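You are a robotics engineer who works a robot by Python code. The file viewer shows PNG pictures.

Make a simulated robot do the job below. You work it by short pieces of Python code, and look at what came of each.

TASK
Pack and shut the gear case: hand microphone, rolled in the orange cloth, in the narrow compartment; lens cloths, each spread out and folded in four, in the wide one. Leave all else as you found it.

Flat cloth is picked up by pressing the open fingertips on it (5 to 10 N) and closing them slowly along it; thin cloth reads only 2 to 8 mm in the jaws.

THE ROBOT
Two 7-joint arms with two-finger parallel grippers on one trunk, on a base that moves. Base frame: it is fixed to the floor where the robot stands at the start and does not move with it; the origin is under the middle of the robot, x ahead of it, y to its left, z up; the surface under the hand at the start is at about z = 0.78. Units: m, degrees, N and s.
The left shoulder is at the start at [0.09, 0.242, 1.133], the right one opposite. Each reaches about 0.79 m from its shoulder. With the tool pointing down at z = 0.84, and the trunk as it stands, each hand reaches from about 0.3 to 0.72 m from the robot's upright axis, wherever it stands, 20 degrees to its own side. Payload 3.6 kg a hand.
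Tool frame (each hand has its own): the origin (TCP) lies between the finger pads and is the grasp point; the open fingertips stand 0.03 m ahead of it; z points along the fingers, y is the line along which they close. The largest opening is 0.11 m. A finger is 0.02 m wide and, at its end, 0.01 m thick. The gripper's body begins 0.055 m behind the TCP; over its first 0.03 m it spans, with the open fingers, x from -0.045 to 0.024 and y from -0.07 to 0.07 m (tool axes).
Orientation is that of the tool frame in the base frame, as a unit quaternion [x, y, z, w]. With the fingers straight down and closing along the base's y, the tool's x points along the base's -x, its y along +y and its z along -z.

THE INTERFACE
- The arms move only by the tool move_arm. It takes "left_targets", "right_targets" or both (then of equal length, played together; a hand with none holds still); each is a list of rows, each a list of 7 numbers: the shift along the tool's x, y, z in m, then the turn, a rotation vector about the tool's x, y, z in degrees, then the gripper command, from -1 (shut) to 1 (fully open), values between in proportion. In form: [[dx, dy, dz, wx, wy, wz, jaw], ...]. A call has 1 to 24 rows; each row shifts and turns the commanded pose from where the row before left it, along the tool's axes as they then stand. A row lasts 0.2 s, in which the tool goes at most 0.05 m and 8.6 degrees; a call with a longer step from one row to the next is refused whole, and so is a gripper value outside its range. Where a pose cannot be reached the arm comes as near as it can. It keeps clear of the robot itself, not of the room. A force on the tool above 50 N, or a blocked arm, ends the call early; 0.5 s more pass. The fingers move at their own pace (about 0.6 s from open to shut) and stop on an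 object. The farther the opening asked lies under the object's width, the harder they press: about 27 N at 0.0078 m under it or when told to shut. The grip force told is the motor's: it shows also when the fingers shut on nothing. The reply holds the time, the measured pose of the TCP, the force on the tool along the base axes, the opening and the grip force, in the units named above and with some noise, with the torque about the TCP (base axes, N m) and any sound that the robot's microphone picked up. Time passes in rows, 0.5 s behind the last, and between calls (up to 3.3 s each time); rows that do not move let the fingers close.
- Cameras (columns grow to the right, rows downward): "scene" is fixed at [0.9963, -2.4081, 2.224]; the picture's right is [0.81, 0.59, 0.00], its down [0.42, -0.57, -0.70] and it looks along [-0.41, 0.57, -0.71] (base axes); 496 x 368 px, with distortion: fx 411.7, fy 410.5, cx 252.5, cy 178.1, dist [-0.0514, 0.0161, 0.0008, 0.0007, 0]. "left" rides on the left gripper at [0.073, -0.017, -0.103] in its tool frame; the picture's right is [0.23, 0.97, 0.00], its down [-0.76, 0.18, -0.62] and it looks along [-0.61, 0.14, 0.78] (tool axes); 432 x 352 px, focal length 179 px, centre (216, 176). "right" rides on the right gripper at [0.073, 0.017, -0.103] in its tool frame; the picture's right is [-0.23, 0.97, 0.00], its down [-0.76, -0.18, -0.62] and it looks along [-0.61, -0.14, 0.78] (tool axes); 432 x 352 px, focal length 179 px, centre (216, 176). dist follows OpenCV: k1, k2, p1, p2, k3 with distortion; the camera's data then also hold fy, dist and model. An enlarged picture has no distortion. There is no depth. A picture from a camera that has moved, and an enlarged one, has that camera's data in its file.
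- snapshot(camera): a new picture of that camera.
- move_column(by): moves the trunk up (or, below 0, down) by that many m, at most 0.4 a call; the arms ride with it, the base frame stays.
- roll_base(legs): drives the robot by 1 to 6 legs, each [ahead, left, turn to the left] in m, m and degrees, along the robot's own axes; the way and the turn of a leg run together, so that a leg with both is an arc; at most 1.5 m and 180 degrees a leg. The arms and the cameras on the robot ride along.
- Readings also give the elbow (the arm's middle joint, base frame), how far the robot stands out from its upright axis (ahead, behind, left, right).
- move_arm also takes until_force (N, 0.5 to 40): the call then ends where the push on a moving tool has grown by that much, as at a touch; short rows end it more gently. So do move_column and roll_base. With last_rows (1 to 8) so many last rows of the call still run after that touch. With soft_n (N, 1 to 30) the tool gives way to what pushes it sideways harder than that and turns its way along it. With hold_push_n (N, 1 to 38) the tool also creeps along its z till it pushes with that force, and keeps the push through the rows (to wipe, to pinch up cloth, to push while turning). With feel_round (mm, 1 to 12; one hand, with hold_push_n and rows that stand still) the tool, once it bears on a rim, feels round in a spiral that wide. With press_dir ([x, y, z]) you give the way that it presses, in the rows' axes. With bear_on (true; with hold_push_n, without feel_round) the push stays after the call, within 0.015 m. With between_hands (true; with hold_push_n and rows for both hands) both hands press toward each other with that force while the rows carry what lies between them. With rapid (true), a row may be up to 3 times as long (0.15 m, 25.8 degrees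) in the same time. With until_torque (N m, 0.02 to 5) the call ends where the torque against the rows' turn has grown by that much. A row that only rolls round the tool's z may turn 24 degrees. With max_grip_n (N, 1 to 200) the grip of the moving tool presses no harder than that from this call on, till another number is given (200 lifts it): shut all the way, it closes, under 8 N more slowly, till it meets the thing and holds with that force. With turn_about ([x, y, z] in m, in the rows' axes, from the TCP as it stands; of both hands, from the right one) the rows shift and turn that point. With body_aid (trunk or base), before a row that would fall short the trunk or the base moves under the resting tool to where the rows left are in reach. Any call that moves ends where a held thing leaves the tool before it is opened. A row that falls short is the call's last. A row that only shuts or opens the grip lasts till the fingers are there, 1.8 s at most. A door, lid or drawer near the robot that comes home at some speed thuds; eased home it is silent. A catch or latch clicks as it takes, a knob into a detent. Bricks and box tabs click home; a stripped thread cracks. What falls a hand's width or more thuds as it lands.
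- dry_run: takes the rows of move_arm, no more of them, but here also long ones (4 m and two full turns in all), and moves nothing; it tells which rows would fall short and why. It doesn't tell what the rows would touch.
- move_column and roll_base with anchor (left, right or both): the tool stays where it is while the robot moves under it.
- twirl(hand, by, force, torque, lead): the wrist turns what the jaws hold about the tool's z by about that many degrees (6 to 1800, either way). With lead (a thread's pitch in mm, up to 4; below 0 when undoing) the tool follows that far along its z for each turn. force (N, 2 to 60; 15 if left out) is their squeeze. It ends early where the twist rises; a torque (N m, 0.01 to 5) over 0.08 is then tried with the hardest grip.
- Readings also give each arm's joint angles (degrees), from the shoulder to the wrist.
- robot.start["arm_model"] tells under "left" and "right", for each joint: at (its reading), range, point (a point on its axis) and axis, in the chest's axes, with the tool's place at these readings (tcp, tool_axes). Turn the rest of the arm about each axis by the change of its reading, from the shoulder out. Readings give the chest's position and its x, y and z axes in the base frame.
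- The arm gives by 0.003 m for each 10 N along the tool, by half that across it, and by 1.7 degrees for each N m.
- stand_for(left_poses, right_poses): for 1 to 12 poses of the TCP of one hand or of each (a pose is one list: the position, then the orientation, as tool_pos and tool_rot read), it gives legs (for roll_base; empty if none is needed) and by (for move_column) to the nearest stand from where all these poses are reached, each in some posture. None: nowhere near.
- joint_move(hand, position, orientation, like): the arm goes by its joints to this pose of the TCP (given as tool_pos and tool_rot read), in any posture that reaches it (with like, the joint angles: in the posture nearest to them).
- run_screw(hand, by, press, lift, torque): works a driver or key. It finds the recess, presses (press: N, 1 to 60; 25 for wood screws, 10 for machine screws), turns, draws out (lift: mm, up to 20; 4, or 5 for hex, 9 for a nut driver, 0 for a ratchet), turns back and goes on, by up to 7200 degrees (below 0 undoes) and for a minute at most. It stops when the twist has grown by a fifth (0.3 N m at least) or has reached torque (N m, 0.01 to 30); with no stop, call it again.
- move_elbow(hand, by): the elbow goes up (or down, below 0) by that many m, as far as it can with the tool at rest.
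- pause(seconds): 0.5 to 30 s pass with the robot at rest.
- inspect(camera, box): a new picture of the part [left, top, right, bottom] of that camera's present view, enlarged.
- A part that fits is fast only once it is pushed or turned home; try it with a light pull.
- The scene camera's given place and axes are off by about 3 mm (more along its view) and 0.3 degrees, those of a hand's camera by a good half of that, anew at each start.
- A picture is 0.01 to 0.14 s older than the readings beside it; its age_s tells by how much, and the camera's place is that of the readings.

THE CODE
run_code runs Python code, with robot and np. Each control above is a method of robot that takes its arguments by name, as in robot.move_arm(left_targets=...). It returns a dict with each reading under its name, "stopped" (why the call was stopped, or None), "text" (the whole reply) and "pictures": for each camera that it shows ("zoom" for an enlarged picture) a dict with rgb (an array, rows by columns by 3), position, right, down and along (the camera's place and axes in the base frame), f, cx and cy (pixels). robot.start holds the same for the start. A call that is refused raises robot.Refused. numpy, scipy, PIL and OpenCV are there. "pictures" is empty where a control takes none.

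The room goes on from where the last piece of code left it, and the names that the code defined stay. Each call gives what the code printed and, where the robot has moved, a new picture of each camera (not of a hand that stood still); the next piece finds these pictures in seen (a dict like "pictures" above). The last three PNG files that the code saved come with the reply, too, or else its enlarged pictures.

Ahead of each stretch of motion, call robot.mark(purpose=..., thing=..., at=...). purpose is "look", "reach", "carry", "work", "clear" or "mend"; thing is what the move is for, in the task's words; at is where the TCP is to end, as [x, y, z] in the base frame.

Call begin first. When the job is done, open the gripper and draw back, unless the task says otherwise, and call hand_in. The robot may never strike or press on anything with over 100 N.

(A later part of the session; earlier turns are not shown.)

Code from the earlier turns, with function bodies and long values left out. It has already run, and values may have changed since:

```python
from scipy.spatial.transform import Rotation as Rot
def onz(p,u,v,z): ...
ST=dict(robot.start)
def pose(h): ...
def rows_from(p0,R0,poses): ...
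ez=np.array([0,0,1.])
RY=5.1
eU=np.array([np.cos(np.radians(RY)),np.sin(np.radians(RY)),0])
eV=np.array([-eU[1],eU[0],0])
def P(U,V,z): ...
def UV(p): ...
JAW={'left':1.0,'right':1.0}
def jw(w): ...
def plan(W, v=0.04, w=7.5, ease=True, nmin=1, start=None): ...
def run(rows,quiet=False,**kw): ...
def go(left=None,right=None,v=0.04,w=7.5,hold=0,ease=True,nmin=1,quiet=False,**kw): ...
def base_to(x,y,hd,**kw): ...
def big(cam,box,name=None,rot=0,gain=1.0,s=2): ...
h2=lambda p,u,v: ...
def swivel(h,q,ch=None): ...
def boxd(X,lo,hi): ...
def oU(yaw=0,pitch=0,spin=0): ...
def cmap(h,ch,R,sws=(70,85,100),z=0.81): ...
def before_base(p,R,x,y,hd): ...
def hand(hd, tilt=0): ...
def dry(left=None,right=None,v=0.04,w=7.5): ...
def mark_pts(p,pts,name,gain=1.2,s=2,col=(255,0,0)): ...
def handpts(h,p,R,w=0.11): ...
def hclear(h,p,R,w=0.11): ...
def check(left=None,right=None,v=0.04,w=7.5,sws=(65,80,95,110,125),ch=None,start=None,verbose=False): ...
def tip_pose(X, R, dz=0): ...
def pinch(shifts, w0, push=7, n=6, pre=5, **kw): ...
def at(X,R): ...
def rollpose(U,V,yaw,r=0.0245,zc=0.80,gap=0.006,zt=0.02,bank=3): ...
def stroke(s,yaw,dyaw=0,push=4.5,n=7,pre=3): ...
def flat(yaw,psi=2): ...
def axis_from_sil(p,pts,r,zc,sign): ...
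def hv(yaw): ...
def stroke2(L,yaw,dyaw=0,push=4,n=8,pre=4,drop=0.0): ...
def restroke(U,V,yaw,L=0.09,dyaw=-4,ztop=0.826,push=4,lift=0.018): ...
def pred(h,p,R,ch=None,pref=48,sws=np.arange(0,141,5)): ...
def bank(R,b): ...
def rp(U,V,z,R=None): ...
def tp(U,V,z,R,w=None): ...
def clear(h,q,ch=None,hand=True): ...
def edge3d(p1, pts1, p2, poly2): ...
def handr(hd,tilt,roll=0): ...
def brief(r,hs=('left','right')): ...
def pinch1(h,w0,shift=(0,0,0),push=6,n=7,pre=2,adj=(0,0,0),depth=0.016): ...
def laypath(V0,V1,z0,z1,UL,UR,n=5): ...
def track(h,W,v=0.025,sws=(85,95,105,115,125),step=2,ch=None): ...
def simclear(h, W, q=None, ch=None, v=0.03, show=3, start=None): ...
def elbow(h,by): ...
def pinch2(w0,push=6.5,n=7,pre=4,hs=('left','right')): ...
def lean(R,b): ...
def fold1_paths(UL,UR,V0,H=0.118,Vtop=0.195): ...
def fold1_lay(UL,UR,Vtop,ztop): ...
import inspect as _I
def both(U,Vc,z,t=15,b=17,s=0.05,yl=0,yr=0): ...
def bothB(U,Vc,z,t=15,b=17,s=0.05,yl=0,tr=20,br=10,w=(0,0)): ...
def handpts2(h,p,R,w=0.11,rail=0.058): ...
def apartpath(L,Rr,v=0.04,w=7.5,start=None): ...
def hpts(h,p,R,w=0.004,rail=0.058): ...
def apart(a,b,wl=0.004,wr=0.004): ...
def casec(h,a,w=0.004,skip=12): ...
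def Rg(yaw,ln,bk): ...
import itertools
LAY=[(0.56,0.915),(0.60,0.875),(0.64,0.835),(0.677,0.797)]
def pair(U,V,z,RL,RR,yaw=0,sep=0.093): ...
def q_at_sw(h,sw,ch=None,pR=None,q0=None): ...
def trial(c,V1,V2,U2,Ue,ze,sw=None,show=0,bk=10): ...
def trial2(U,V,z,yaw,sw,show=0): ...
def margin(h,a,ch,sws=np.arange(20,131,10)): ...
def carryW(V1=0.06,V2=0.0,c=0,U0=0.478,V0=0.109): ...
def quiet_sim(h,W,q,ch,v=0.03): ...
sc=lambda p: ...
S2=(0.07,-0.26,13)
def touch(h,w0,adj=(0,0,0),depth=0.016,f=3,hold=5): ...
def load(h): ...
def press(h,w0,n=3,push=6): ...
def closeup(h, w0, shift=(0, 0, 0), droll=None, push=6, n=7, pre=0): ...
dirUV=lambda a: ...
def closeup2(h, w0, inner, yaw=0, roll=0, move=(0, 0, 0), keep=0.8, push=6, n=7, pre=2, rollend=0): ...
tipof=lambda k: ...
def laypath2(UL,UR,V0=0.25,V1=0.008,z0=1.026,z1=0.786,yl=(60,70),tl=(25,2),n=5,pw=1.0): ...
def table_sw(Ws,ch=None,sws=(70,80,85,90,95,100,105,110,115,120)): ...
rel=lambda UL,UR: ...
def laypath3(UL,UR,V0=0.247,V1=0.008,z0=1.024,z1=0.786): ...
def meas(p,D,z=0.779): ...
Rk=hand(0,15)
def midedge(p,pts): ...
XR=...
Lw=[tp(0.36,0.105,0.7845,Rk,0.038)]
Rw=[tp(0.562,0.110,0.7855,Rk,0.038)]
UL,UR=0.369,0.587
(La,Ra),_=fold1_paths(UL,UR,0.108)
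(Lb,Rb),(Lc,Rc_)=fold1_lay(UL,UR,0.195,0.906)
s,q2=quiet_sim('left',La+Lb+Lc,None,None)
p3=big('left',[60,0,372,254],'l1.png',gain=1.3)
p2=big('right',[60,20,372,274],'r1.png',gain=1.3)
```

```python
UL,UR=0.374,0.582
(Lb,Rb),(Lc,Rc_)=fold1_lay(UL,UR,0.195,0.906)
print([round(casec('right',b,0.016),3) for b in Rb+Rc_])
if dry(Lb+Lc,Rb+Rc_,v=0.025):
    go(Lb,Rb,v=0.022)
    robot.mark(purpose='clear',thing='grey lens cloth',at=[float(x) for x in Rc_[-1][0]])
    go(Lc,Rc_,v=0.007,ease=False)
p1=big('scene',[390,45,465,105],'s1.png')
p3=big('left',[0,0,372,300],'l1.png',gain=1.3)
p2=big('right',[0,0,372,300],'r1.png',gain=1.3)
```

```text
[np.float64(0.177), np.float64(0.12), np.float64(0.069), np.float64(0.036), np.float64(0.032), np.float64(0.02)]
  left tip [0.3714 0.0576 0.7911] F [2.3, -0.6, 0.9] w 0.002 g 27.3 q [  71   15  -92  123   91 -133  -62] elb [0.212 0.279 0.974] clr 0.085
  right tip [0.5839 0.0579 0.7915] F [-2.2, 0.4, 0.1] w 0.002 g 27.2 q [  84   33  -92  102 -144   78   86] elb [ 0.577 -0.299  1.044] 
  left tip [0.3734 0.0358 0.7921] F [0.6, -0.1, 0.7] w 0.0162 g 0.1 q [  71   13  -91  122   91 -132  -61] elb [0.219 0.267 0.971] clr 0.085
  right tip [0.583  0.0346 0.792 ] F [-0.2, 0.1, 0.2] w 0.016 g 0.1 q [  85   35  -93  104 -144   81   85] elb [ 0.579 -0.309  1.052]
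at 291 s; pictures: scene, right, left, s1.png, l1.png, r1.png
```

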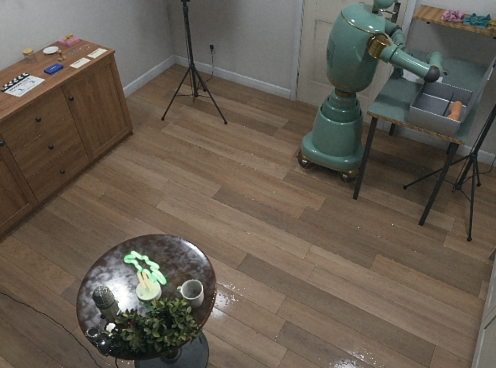

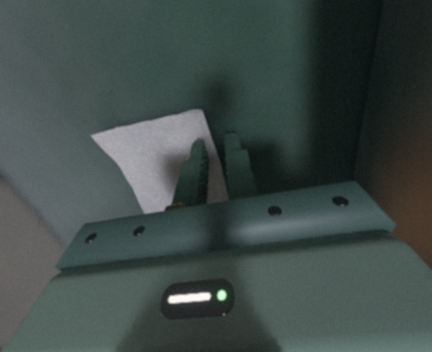

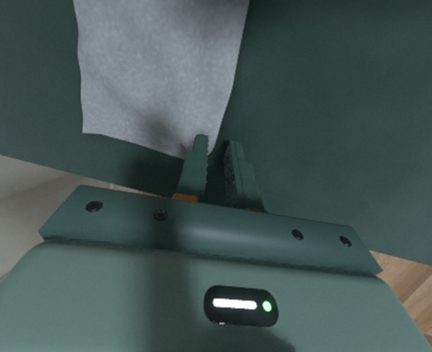

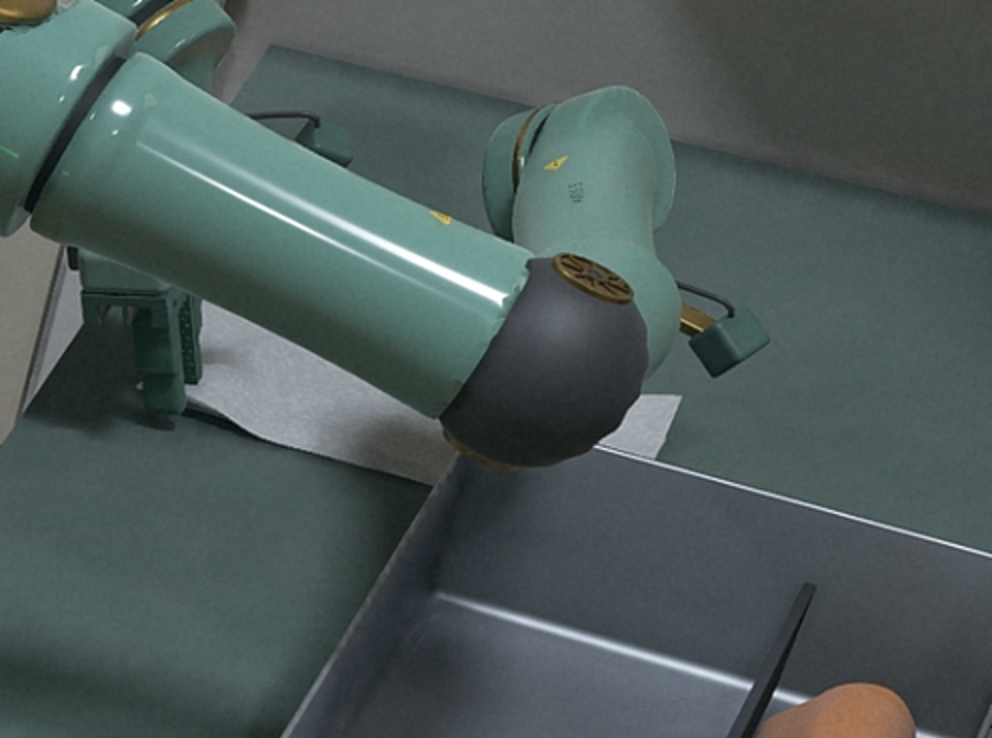

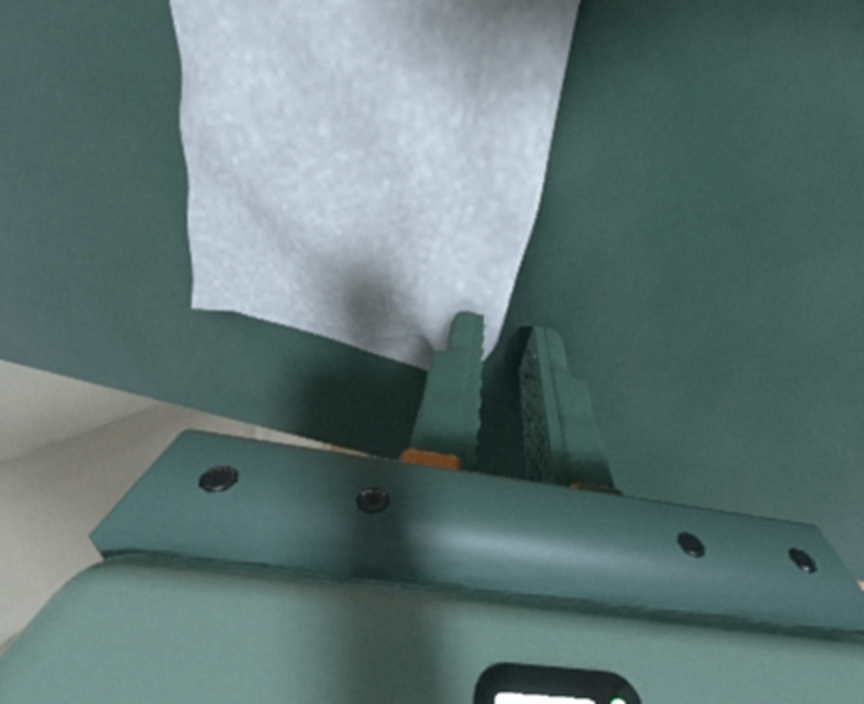

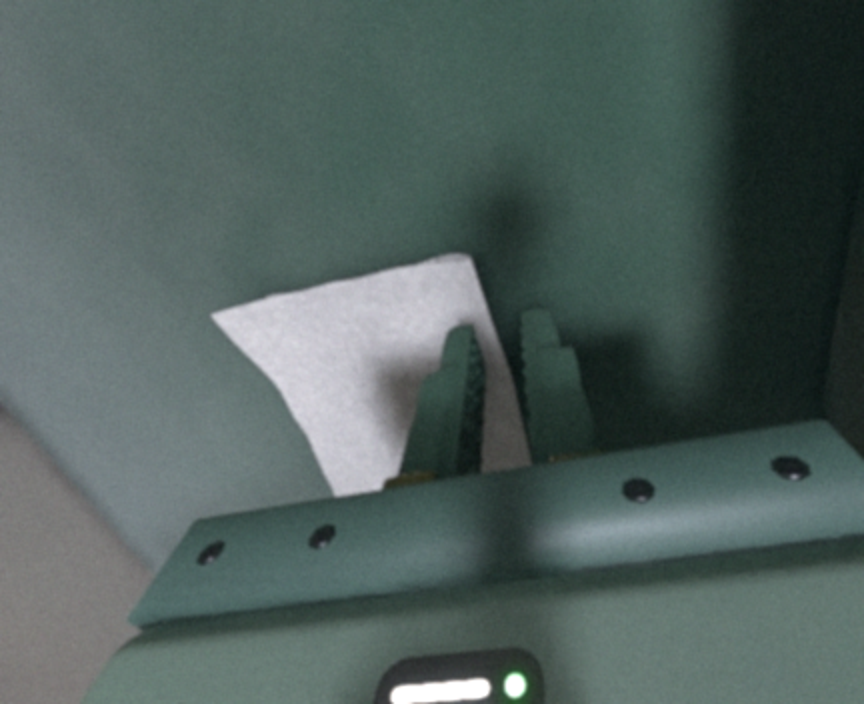

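```python
meas(p3,dict(cornerL=(193,308),e1=(188,200),e2=(180,125),e3=(172,0),sp0=(492,355,0.786),sp1=(540,210,0.785),sp2=(578,0,0.785)),0.78)
meas(p2,dict(cornerR=(211,316),e1=(275,388),e2=(335,493),sp=(470,255,0.786)),0.78)
pa=big('left',[50,0,150,150],'a.png',gain=1.2)
pb=big('right',[70,90,220,220],'b.png',gain=1.2)
pc=big('scene',[428,66,448,84],'c.png',gain=1.3)
```

```text
cornerL [0.351 0.167 0.78 ];  e1 [0.393 0.166 0.78 ];  e2 [0.417 0.167 0.78 ];  e3 [0.452 0.167 0.78 ];  sp0 [0.365 0.039 0.786];  sp1 [0.418 0.034 0.785];  sp2 [0.473 0.037 0.785];
  cornerR [0.608 0.191 0.78 ];  e1 [0.566 0.174 0.78 ];  e2 [0.494 0.17  0.78 ];  sp [0.614 0.042 0.786];
at 291 s; pictures: a.png, b.png, c.png
```

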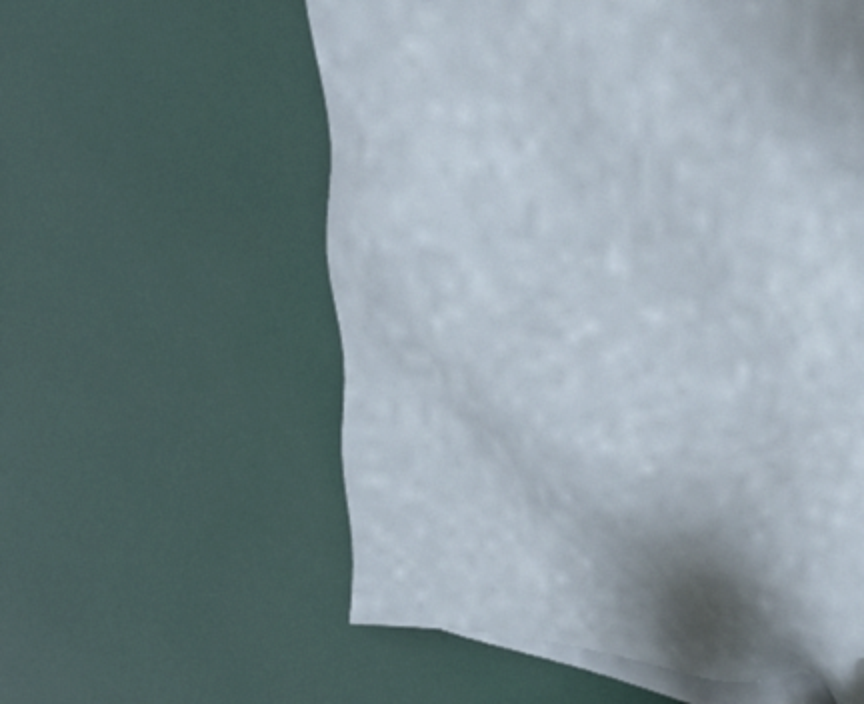

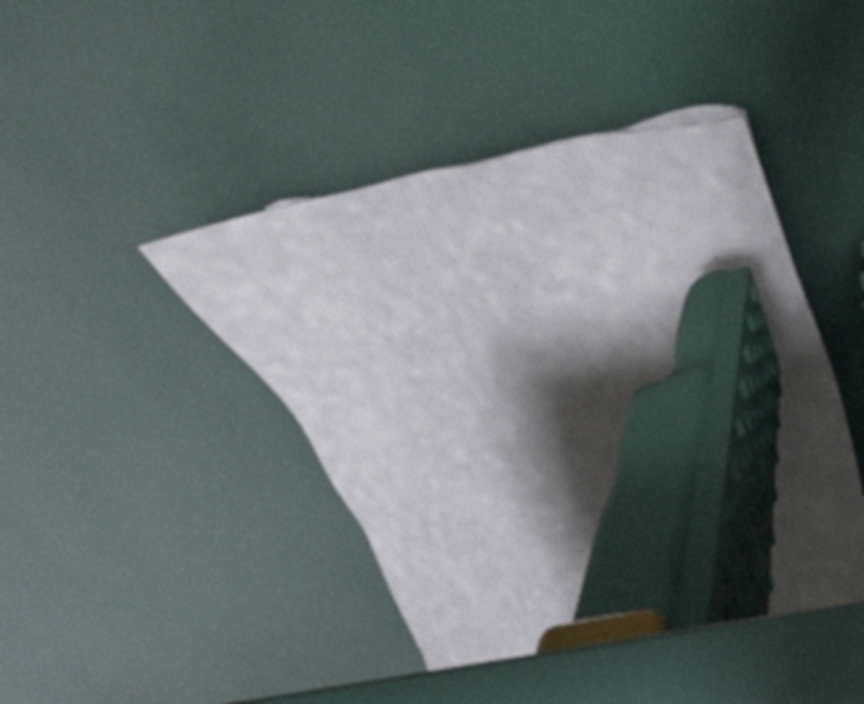

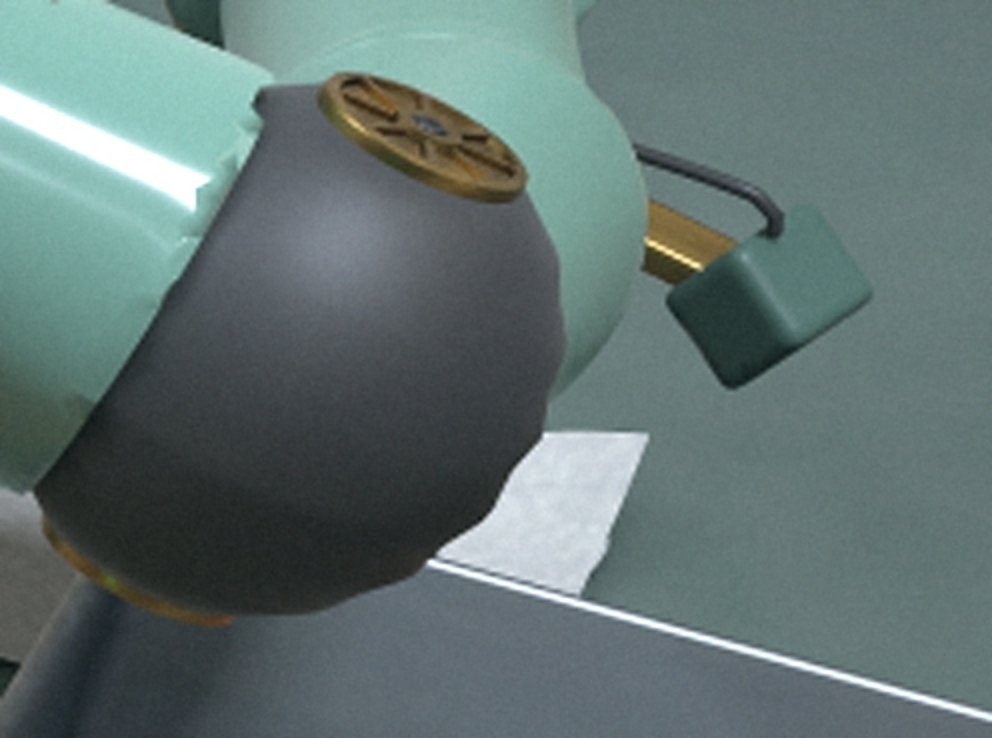

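```python
best=[]
for sep_ in(0.084,):
  for yl,ll,bl,yr,lr,br in itertools.product((0,-20),(-10,-15,-20,-25),(8,15),(90,75,60),(15,20,25),(0,10)):
    RL_,RR_=Rg(yl,ll,bl),Rg(yr,lr,br)
    ap=apart(tp(0.6,sep_/2,0.8,RL_),tp(0.6,-sep_/2,0.8,RR_))
    if ap<0.024: continue
    sc_=max((min(min(casec('left',tp(U,Vc+sep_/2,z,RL_)),casec('right',tp(U,Vc-sep_/2,z,RR_))) for U,z in LAY[1:]),Vc) for Vc in(-0.224,-0.228,-0.232,-0.236,-0.240,-0.244))
    best.append((float(round(sc_[0],3)),float(round(ap,3)),sc_[1],yl,ll,bl,yr,lr,br))
best.sort(reverse=True)
for b in best[:6]: print(b)
print()
for b in [b for b in best if b[3]==0 and b[6]>=75][:6]: print(b)
print()
for b in [b for b in best if b[3]==0 and b[6]>=90][:4]: print(b)
a=tp(0.478,0.136,0.78,handr(0,15,-5),0)
for t in(26,30,34,38): print(t,round(apart(a,tp(0.478,0.052,0.784,hand(90,t)),0.004,0.04),3),round(casec('right',tp(0.478,0.052,0.784,hand(90,t)),0.04),3))
```

```text
(0.024, 0.03, -0.24, -20, -15, 15, 75, 15, 10)
(0.022, 0.029, -0.24, 0, -20, 8, 90, 20, 10)
(0.022, 0.027, -0.24, 0, -20, 15, 90, 20, 10)
(0.021, 0.035, -0.24, -20, -15, 8, 60, 15, 10)
(0.021, 0.033, -0.236, 0, -20, 15, 60, 15, 10)
(0.021, 0.029, -0.236, 0, -20, 8, 60, 15, 10)

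(0.022, 0.029, -0.24, 0, -20, 8, 90, 20, 10)
(0.022, 0.027, -0.24, 0, -20, 15, 90, 20, 10)
(0.019, 0.042, -0.24, 0, -25, 15, 75, 15, 0)
(0.019, 0.037, -0.236, 0, -20, 15, 75, 15, 0)
(0.019, 0.036, -0.24, 0, -25, 15, 90, 20, 10)
(0.019, 0.035, -0.228, 0, -15, 15, 75, 15, 0)

(0.022, 0.029, -0.24, 0, -20, 8, 90, 20, 10)
(0.022, 0.027, -0.24, 0, -20, 15, 90, 20, 10)
(0.019, 0.036, -0.24, 0, -25, 15, 90, 20, 10)
(0.019, 0.024, -0.24, 0, -25, 15, 90, 15, 0)
26 0.03 0.03
30 0.038 0.029
34 0.044 0.023
38 0.051 0.019
at 291 s; pictures: none, as the robot has not moved
```

```python
Lw=[tp(0.375,0.04,0.812,lean(hand(0,15),8),0.02),tp(0.42,0.115,0.828,lean(hand(0,15),2),0.026),tp(0.477,0.168,0.803,hand(0,15),0.028)]
Rw=[tp(0.582,0.04,0.815,lean(hand(8,10),15),0.022),tp(0.535,0.05,0.828,Rg(48,20,4),0.034),tp(0.481,0.048,0.812,hand(90,28),0.04)]
m=apartpath(Lw,Rw,v=0.03,w=8.3);s,q2=quiet_sim('left',Lw,None,None);print(s)
rows,PO=plan({'left':Lw,'right':Rw},0.03,8.3);cm=min(casec('right',k,0.04) for k in PO['right']);print('case',cm)
if m>0.02 and cm>0.015 and float(s.split()[3])>=19 and dry(Lw,Rw,v=0.03):
    robot.mark(purpose='reach',thing='grey lens cloth (second fold)',at=[float(x) for x in Lw[-1][0]])
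    go(Lw,Rw,v=0.03,w=8.3)
    X=P(S2[0],S2[1],0);r=base_to(X[0],X[1],S2[2]+RY,anchor='both')
p1=big('scene',[390,45,465,105],'s1.png')
p3=big('left',[100,0,340,195],'l1.png',gain=1.3)
p2=big('right',[30,0,400,300],'r1.png',gain=1.3)
```

```text
apart [0.055 0.05  0.053 0.047 0.053 0.048 0.045 0.039 0.032 0.052 0.057 0.056]
left min clearance 52 mm max err 0.000 end swivel 74
case 0.023562647806766264
  left tip [0.4778 0.1677 0.8028] F [0.2, 0.0, 0.2] w 0.0283 g 0.0 q [  66   23  -66  101   86 -110 -111] elb [0.171 0.307 0.966] clr 0.054
  right tip [0.4804 0.0477 0.8125] F [-0.3, 0.1, -0.2] w 0.0398 g 0.2 q [  94   37 -106  120 -139   60   20] elb [ 0.586 -0.313  1.086] 
  left tip [0.4773 0.1679 0.8029] F [0.4, -0.4, 0.5] w 0.0283 g 0.0 q [  52   63  -51  113   89  -94 -122] elb [0.155 0.285 1.019] clr 0.042
  right tip [0.4804 0.0485 0.812 ] F [-0.4, 0.0, -0.2] w 0.0398 g 0.1 q [  91   -8 -101   74 -117   59   -7] elb [ 0.483 -0.337  1.07 ] 
[0.0869, -0.2503, 17.9] [0.56, 0.31, 0.59, 0.3]
at 298 s; pictures: scene, right, left, s1.png, l1.png, r1.png
```

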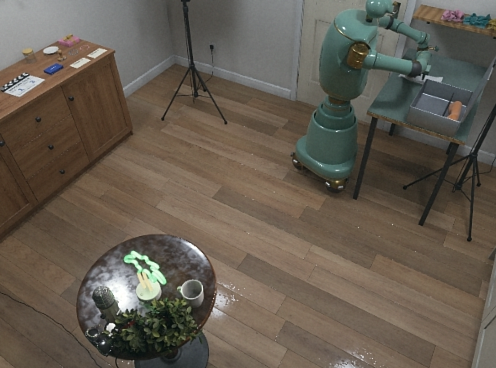

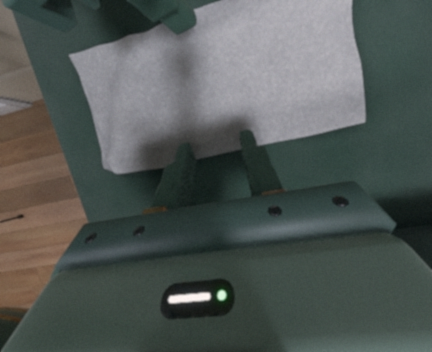

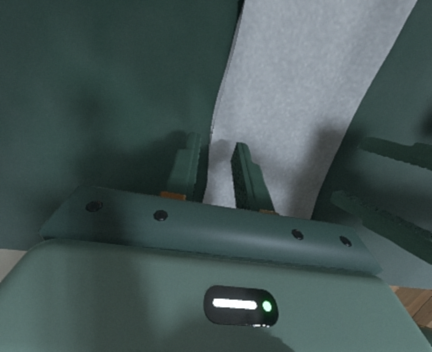

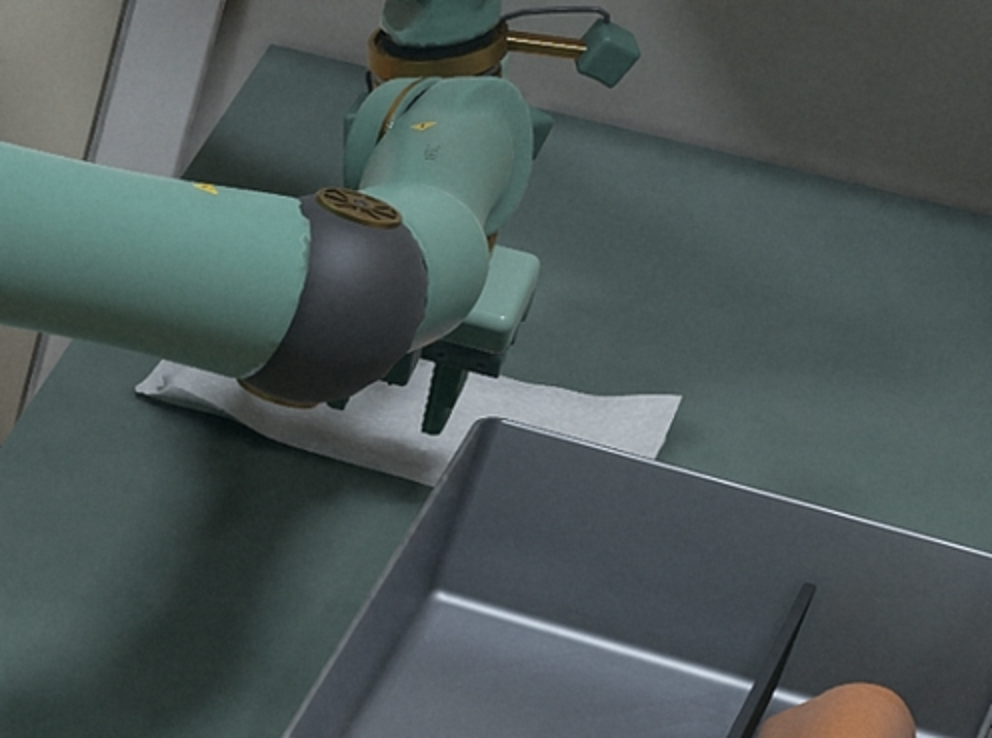

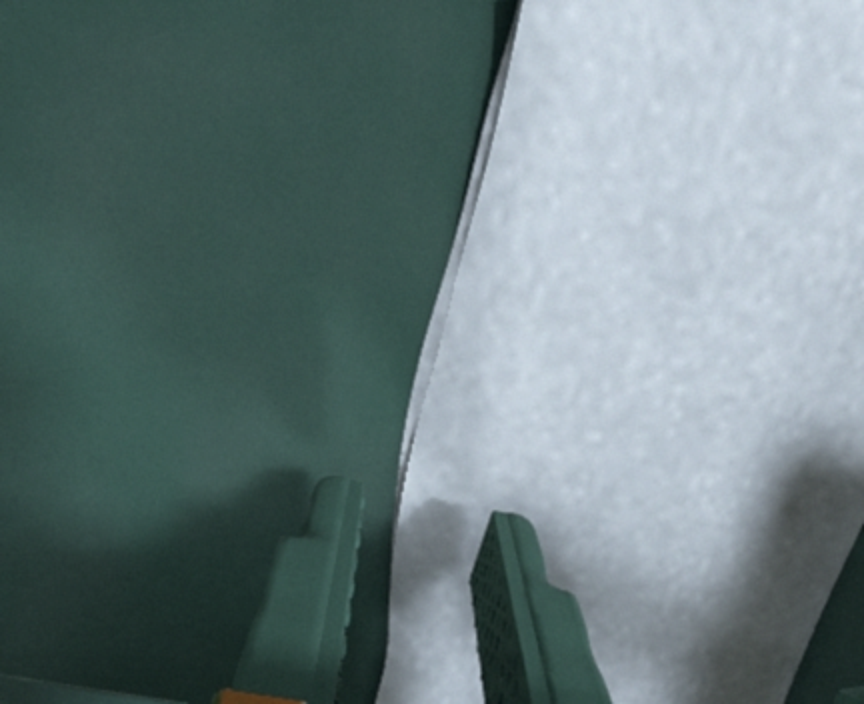

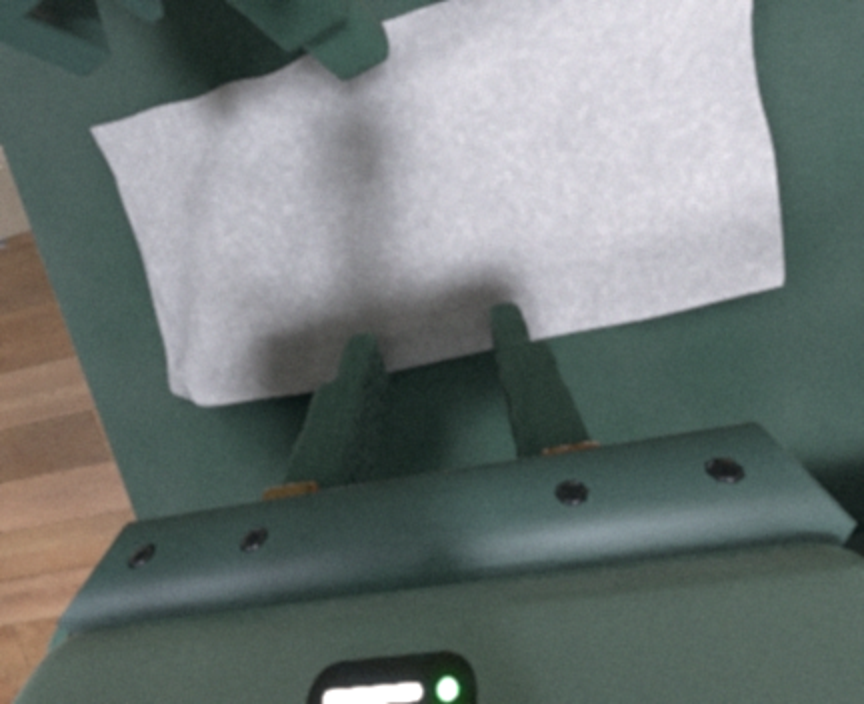

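```python
meas(p3,dict(low1=(402,440,0.778),top1=(415,440,0.781),low2=(435,310,0.778),top2=(447,310,0.781),e=(393,540,0.78),e2=(388,640,0.78),sp=(835,595,0.786)))
meas(p2,dict(cornerL=(91,129,0.78),spL=(172,392,0.782),spL2=(205,406,0.787),spM=(440,360,0.787),spM0=(440,360,0.78),spR=(784,287,0.786),endR=(760,100,0.78),endL=(140,250,0.78)))
print(q_at_sw('left',42),UV(q_at_sw('left',42)[1]),swivel('left',ST['left_joint angles']))
```

```text
low1 [0.493 0.174 0.778];  top1 [0.494 0.171 0.781];  low2 [0.524 0.173 0.778];  top2 [0.525 0.17  0.781];  e [0.467 0.171 0.78 ];  e2 [0.437 0.167 0.78 ];  sp [0.477 0.045 0.786];
  cornerL [0.349 0.169 0.78 ];  spL [0.349 0.051 0.782];  spL2 [0.367 0.042 0.787];  spM [0.479 0.041 0.787];  spM0 [0.478 0.041 0.78 ];  spR [0.613 0.042 0.786];  endR [0.613 0.11  0.78 ];  endL [0.354 0.117 0.78 ];
(array([  31.7744,   45.7389,  -18.9337,  112.7477,   88.5675, -118.6599, -123.1727]), array([0.1295, 0.2448, 0.9295])) [0.1508 0.2323 0.9295] 67.7370282579123
at 298 s; pictures: none, as the robot has not moved
```

```python
def sweepseq(h,R0,X0,steps,push=6,inner=1,tail=0):
    # X0: the inner finger's pad edge at the tip; steps: (opening, shift of that finger inward, roll: >0 lowers the outer finger)
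    yv=R0.apply([0,1,0]);yv[2]=0;yv/=np.linalg.norm(yv);ax=np.cross(ez,yv);p,R=pose(h);w=ST[h+'_gripper_width']
    z=(p+R.apply([0,inner*w/2,0.03]))[2];PO=[]
    for w,d,ro in steps:
        Rk=Rot.from_rotvec(ax*np.radians(-inner*ro))*R0;X=np.r_[X0[:2],z]+inner*yv*d
        PO.append((X-Rk.apply([0,inner*w/2,0.03]),Rk,jw(w) if w>0 else -1))
    rows=rows_from(p,R,PO);rows+=[[0,0,0,0,0,0,rows[-1][6]]]*tail
    return run({h:rows},hold_push_n=push,press_dir=[float(x) for x in R.inv().apply([0,0,-1])])
R0=hand(0,15);X0=P(0.478,0.149,0.78)
r=elbow('left',-0.075)
go([tp(0.478,0.165,0.789,R0,0.032)],v=0.015,quiet=True);touch('left',0.032)
sweepseq('left',R0,X0,[(0.032,0,0)]*2+[(0.035,0.003,0),(0.038,0.006,0),(0.038,0.006,1.6),(0.038,0.006,3.1),(0.038,0.006,3.1),(0.034,0.0065,3.2),(0.030,0.007,3.4),(0.026,0.0075,3.6),(0.022,0.008,3.7)],tail=1)
load('left');print(np.round(pose('left')[1].apply([0,1,0])@np.c_[eU,eV,ez],3))
p3=big('left',[150,60,290,175],'l1.png',gain=1.3)
p2=big('right',[100,0,260,130],'r1.png',gain=1.3)
```

```text
left tip [0.4766 0.1685 0.803 ] F [0.6, -0.2, 0.6] w 0.0283 g 0.0 q [  34   50  -24  113   89 -113 -123] elb [0.149 0.248 0.948] clr 0.080
swivel 48
STOPPED: stopped in row 4 (left hand): the force on the tool changed by as much as was asked; the commanded pose now li
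  left tip [0.4797 0.1636 0.7796] F [0.2, -0.3, 1.3] w 0.0322 g 0.2 q [  32   47  -24  111   84 -110 -126] elb [0.146 0.236 0.933] clr 0.100
  left tip [0.4776 0.1543 0.7783] F [1.0, 2.2, 5.5] w 0.0216 g 0.7 q [  32   48  -24  111   86 -109 -125] elb [0.146 0.237 0.934] clr 0.099
  F tool [ 2.4 -2.  -4.7] T [0.081 0.019 0.002] load at tool y = -0.0044 (fingers at +-0.0148) tip [0.4776 0.1543 0.7783]
[ 0.004 -0.998  0.059]
at 305 s; pictures: scene, left, l1.png, r1.png
```

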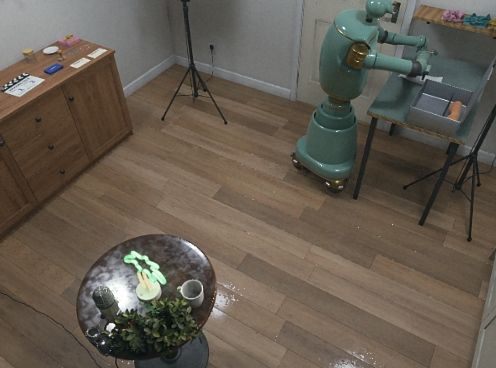

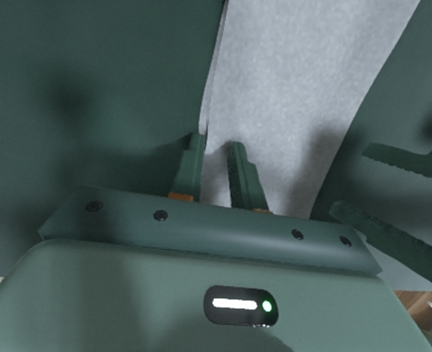

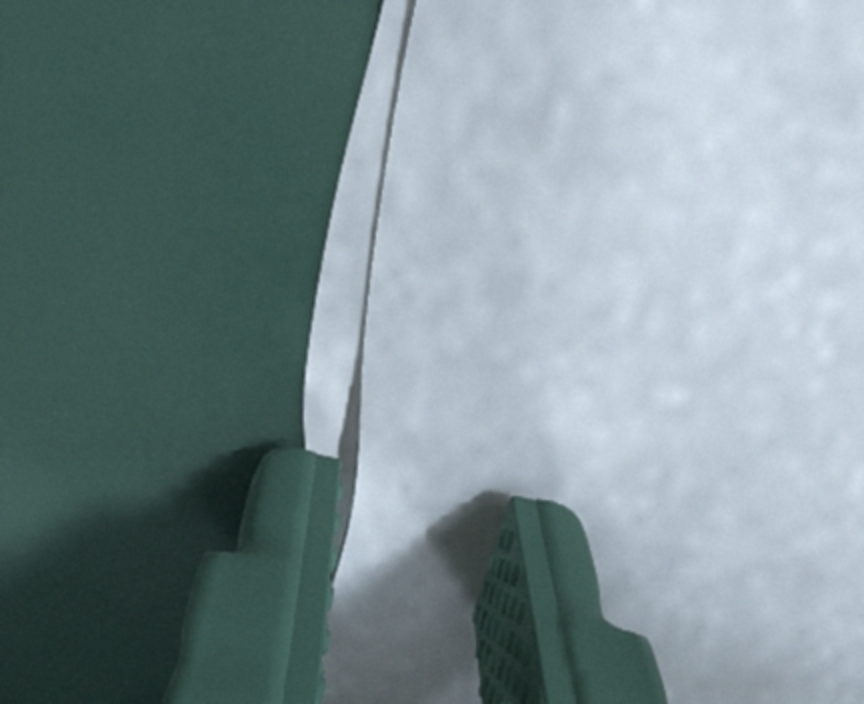

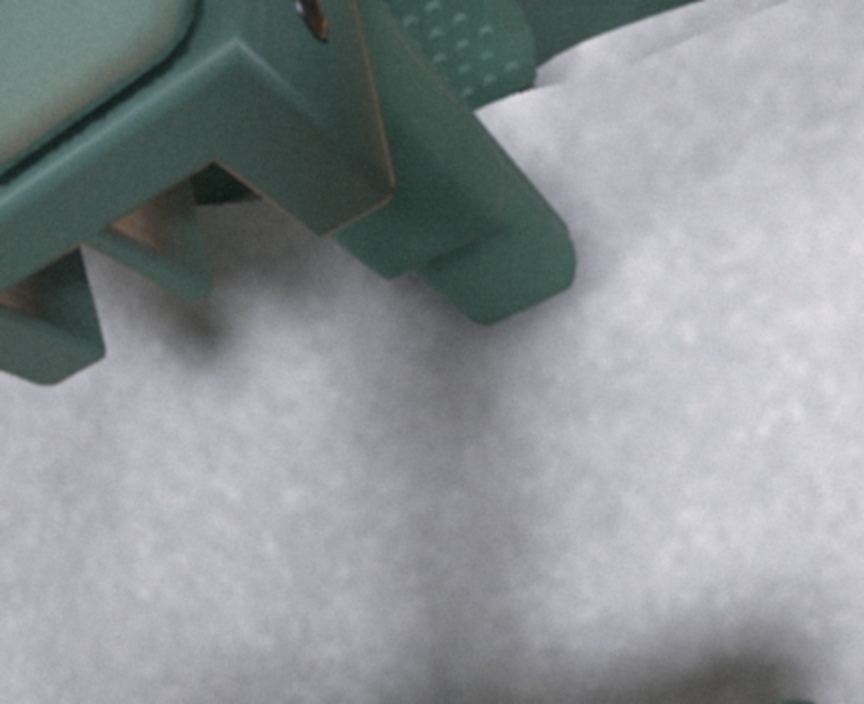

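```python
sweepseq('left',R0,X0,[(0.018,0.008,3.9),(0.014,0.008,4.3),(0.010,0.008,4.8),(0.006,0.008,5.4),(0,0.008,6)],tail=2)
p3=big('left',[150,60,290,175],'l1.png',gain=1.3)
p2=big('right',[100,0,260,130],'r1.png',gain=1.3)
```

```text
left tip [0.478  0.1409 0.7787] F [0.3, 2.9, 5.8] w 0.0073 g 4.4 q [  31   47  -24  111   88 -108 -125] elb [0.147 0.235 0.931] clr 0.102
at 306 s; pictures: scene, left, l1.png, r1.png
```

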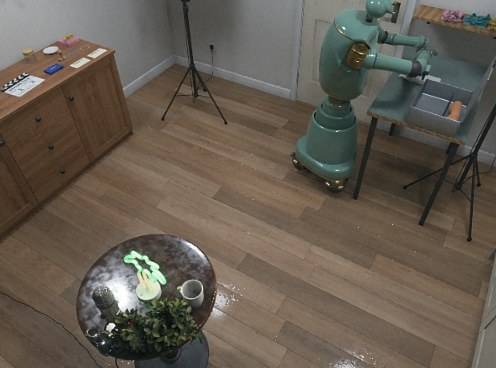

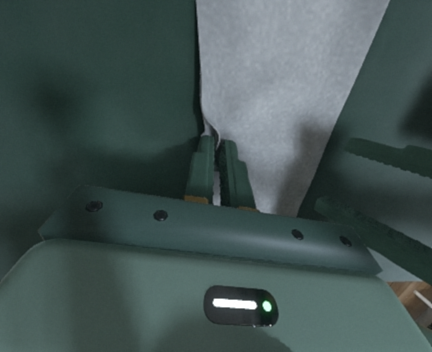

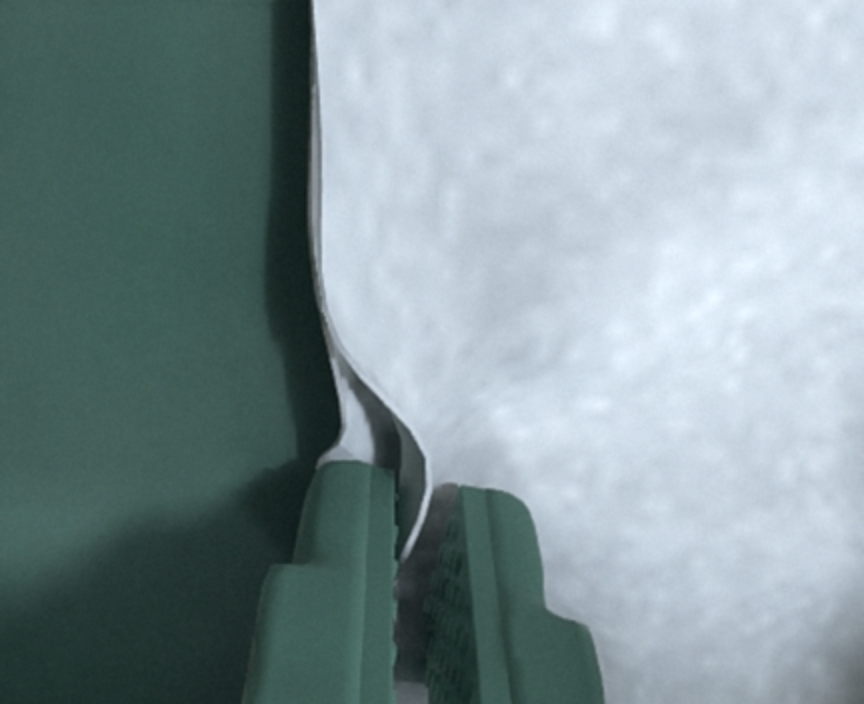

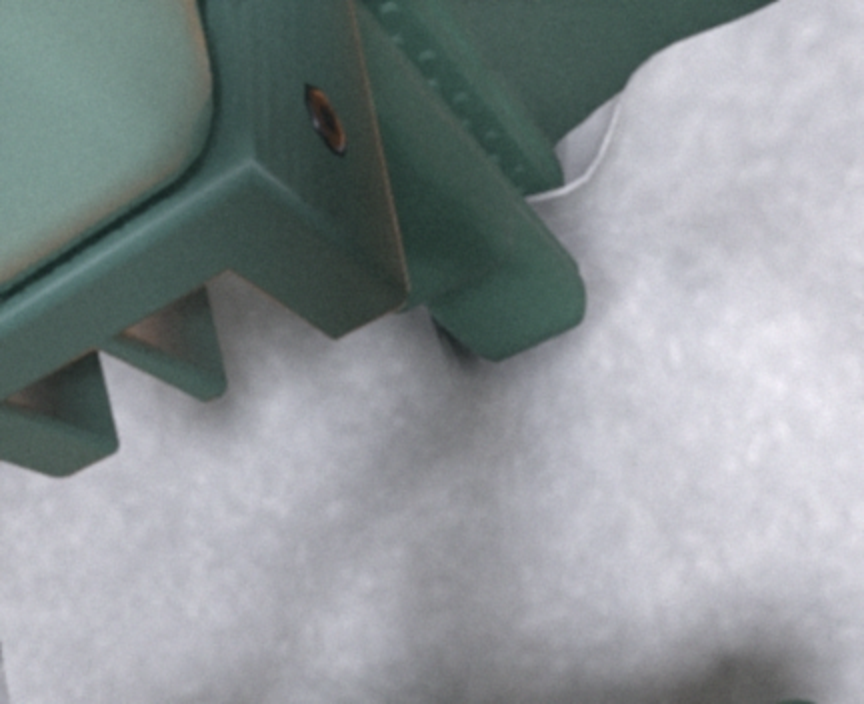

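```python
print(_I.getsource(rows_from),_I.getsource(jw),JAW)
r=run({'left':[[0,0,0,0,0,0,-1]]*2})
p3=big('left',[150,60,290,175],'l1.png',gain=1.3)
p2=big('right',[100,0,260,130],'r1.png',gain=1.3)
```

```text
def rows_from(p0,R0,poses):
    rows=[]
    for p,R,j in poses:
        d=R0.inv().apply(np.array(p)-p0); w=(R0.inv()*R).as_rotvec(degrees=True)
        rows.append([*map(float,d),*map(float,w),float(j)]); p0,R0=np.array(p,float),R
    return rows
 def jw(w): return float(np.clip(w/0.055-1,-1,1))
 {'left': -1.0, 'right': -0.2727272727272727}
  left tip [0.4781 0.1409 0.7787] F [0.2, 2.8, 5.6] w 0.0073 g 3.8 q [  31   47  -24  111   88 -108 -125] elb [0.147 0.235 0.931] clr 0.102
at 307 s; pictures: scene, l1.png, r1.png
```

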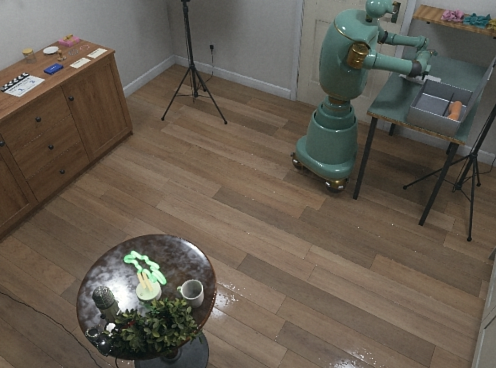

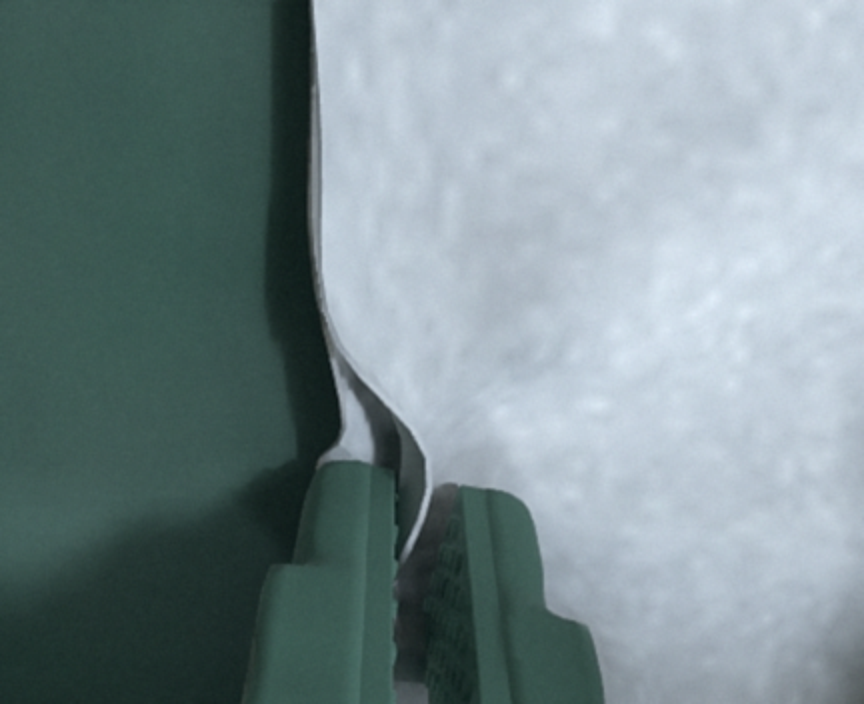

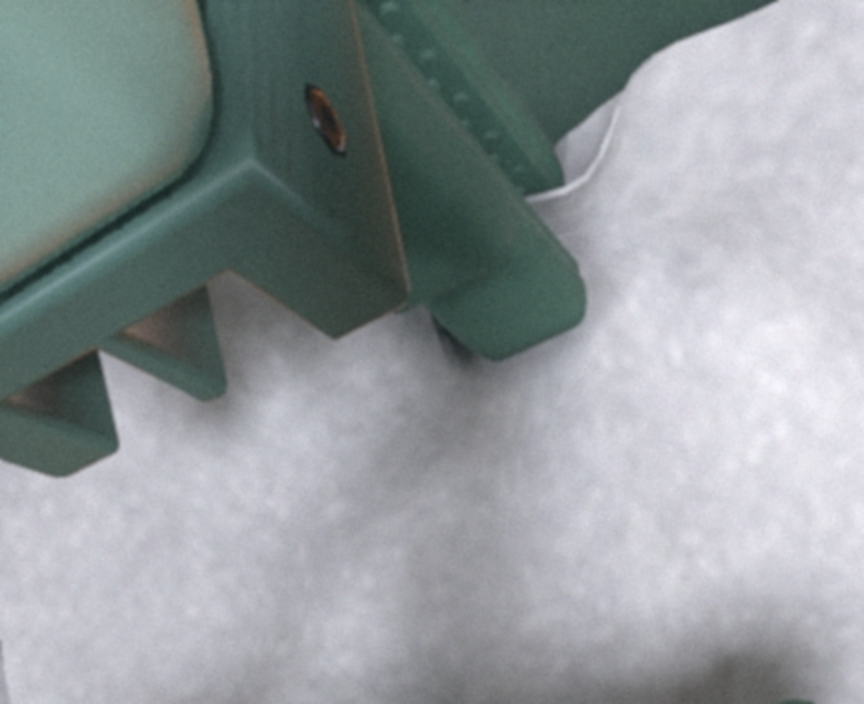

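```python
r=run({'left':[[0,0,0,0,0,0,jw(0.0033)]]*2+[[0,0,0,0,0,0,-1]]*2})
print(r['text'])
p3=big('left',[150,60,290,175],'l1.png',gain=1.3)
p2=big('right',[100,0,260,130],'r1.png',gain=1.3)
```

```text
STOPPED: stopped in row 2 (left hand): the held thing left the tool; the commanded pose is now the measured one
  left tip [0.4784 0.1411 0.7794] F [0.3, 0.0, 1.2] w 0.002 g 27.0 q [  32   47  -24  111   88 -108 -125] elb [0.147 0.235 0.932] clr 0.101
t: 308.3
left_tool_pos: [0.4559, 0.1853, 0.8082]
left_tool_rot: [0.989, 0.051, 0.133, 0.045]
left_force: [0.3, 0.0, 1.2]
left_mean force: [0.23, 0.13, 1.16]
left_torque: [-0.01, 0.01, 0.0]
left_gripper_width: 0.002
left_finger_force: 27.0
left_joint angles: [31.5, 47.1, -23.8, 111.1, 87.8, -108.4, -124.9]
left_elbow: [0.1251, 0.2469, 0.9321]
right_tool_pos: [0.4751, 0.0771, 0.8388]
right_tool_rot: [0.658, 0.713, 0.163, -0.179]
right_force: [-0.4, 0.0, 0.0]
right_mean force: [-0.34, 0.04, -0.06]
right_torque: [0.0, -0.03, -0.03]
right_gripper_width: 0.0398
right_finger_force: 0.0
right_joint angles: [91.2, -7.7, -101.1, 74.1, -117.1, 58.7, -6.9]
right_elbow: [0.5111, -0.2929, 1.0699]
left joints allow a turn about the tool's z of: [40.0, -290.0]
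trunk travel left (down, up): [-0.247, 0.516]
robot x, y, heading: [0.0869, -0.2502, 17.9]
stands out: [0.56, 0.31, 0.54, 0.3]
chest position: [0.1552, -0.2291, 1.1344]
chest axes: [[0.9312, 0.3052, -0.1991], [-0.3114, 0.9503, -0.0001], [0.1892, 0.0621, 0.98]]
stopped in row 2 (left hand): the held thing left the tool; the commanded pose is now the measured one
at 308 s; pictures: scene, left, l1.png, r1.png
```

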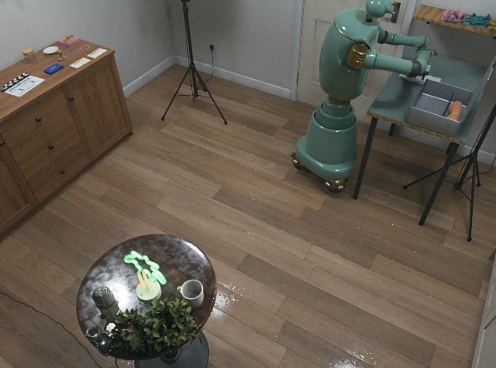

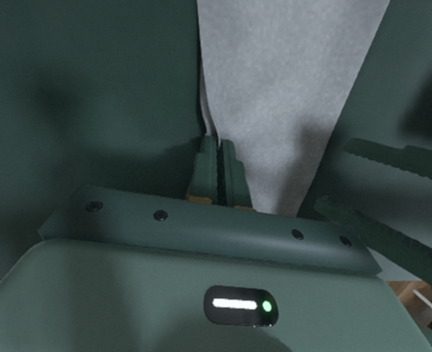

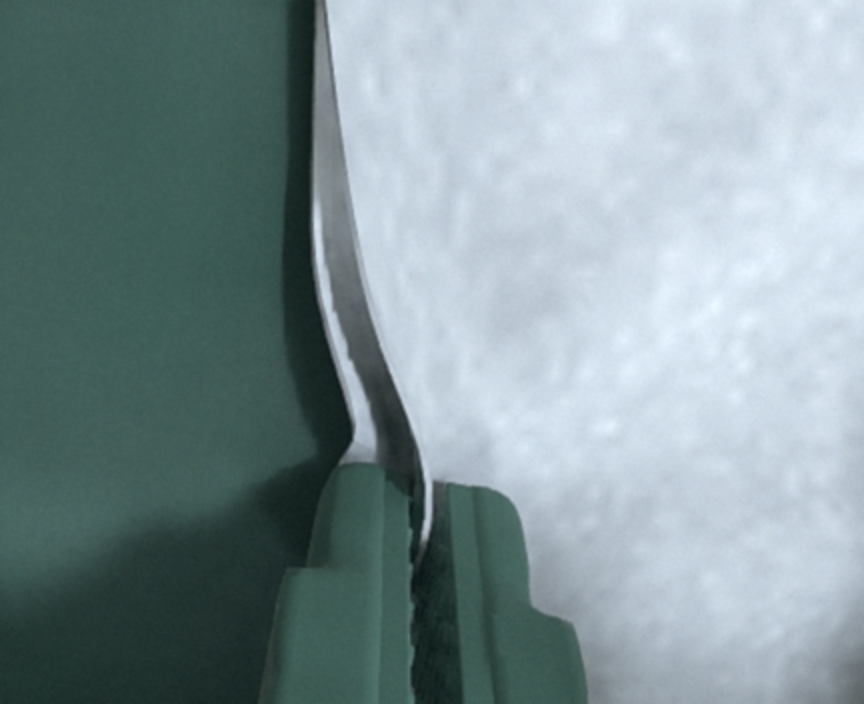

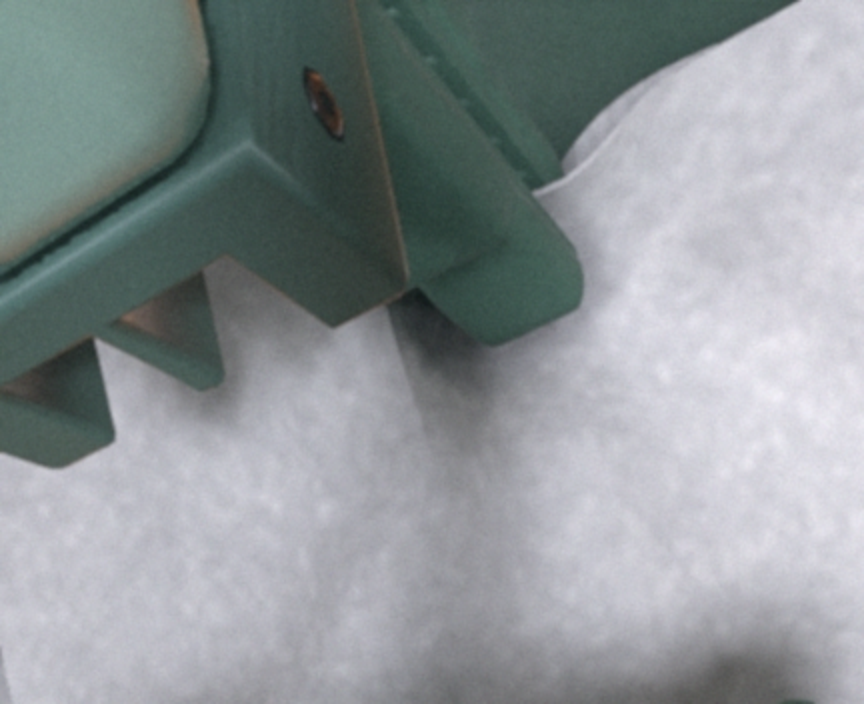

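```python
robot.mark(purpose='work',thing='grey lens cloth (second fold)',at=[float(x) for x in at(P(0.478,0.138,0.806),R0)])
JAW['left']=-1
Lw=[tp(0.478,0.138,0.806,Rg(0,-10,15),0)]
if dry(Lw,v=0.012): go(Lw,v=0.012)
p3=big('left',[130,30,310,177],'l1.png',gain=1.3)
p2=big('right',[60,0,320,212],'r1.png',gain=1.3)
p1=big('scene',[400,55,455,95],'s1.png')
```

```text
left tip [0.4783 0.1375 0.8058] F [0.4, 0.0, 0.3] w 0.002 g 26.5 q [  34   50  -22  112   96 -109 -126] elb [0.149 0.246 0.945] clr 0.078
at 310 s; pictures: scene, left, l1.png, r1.png, s1.png
```

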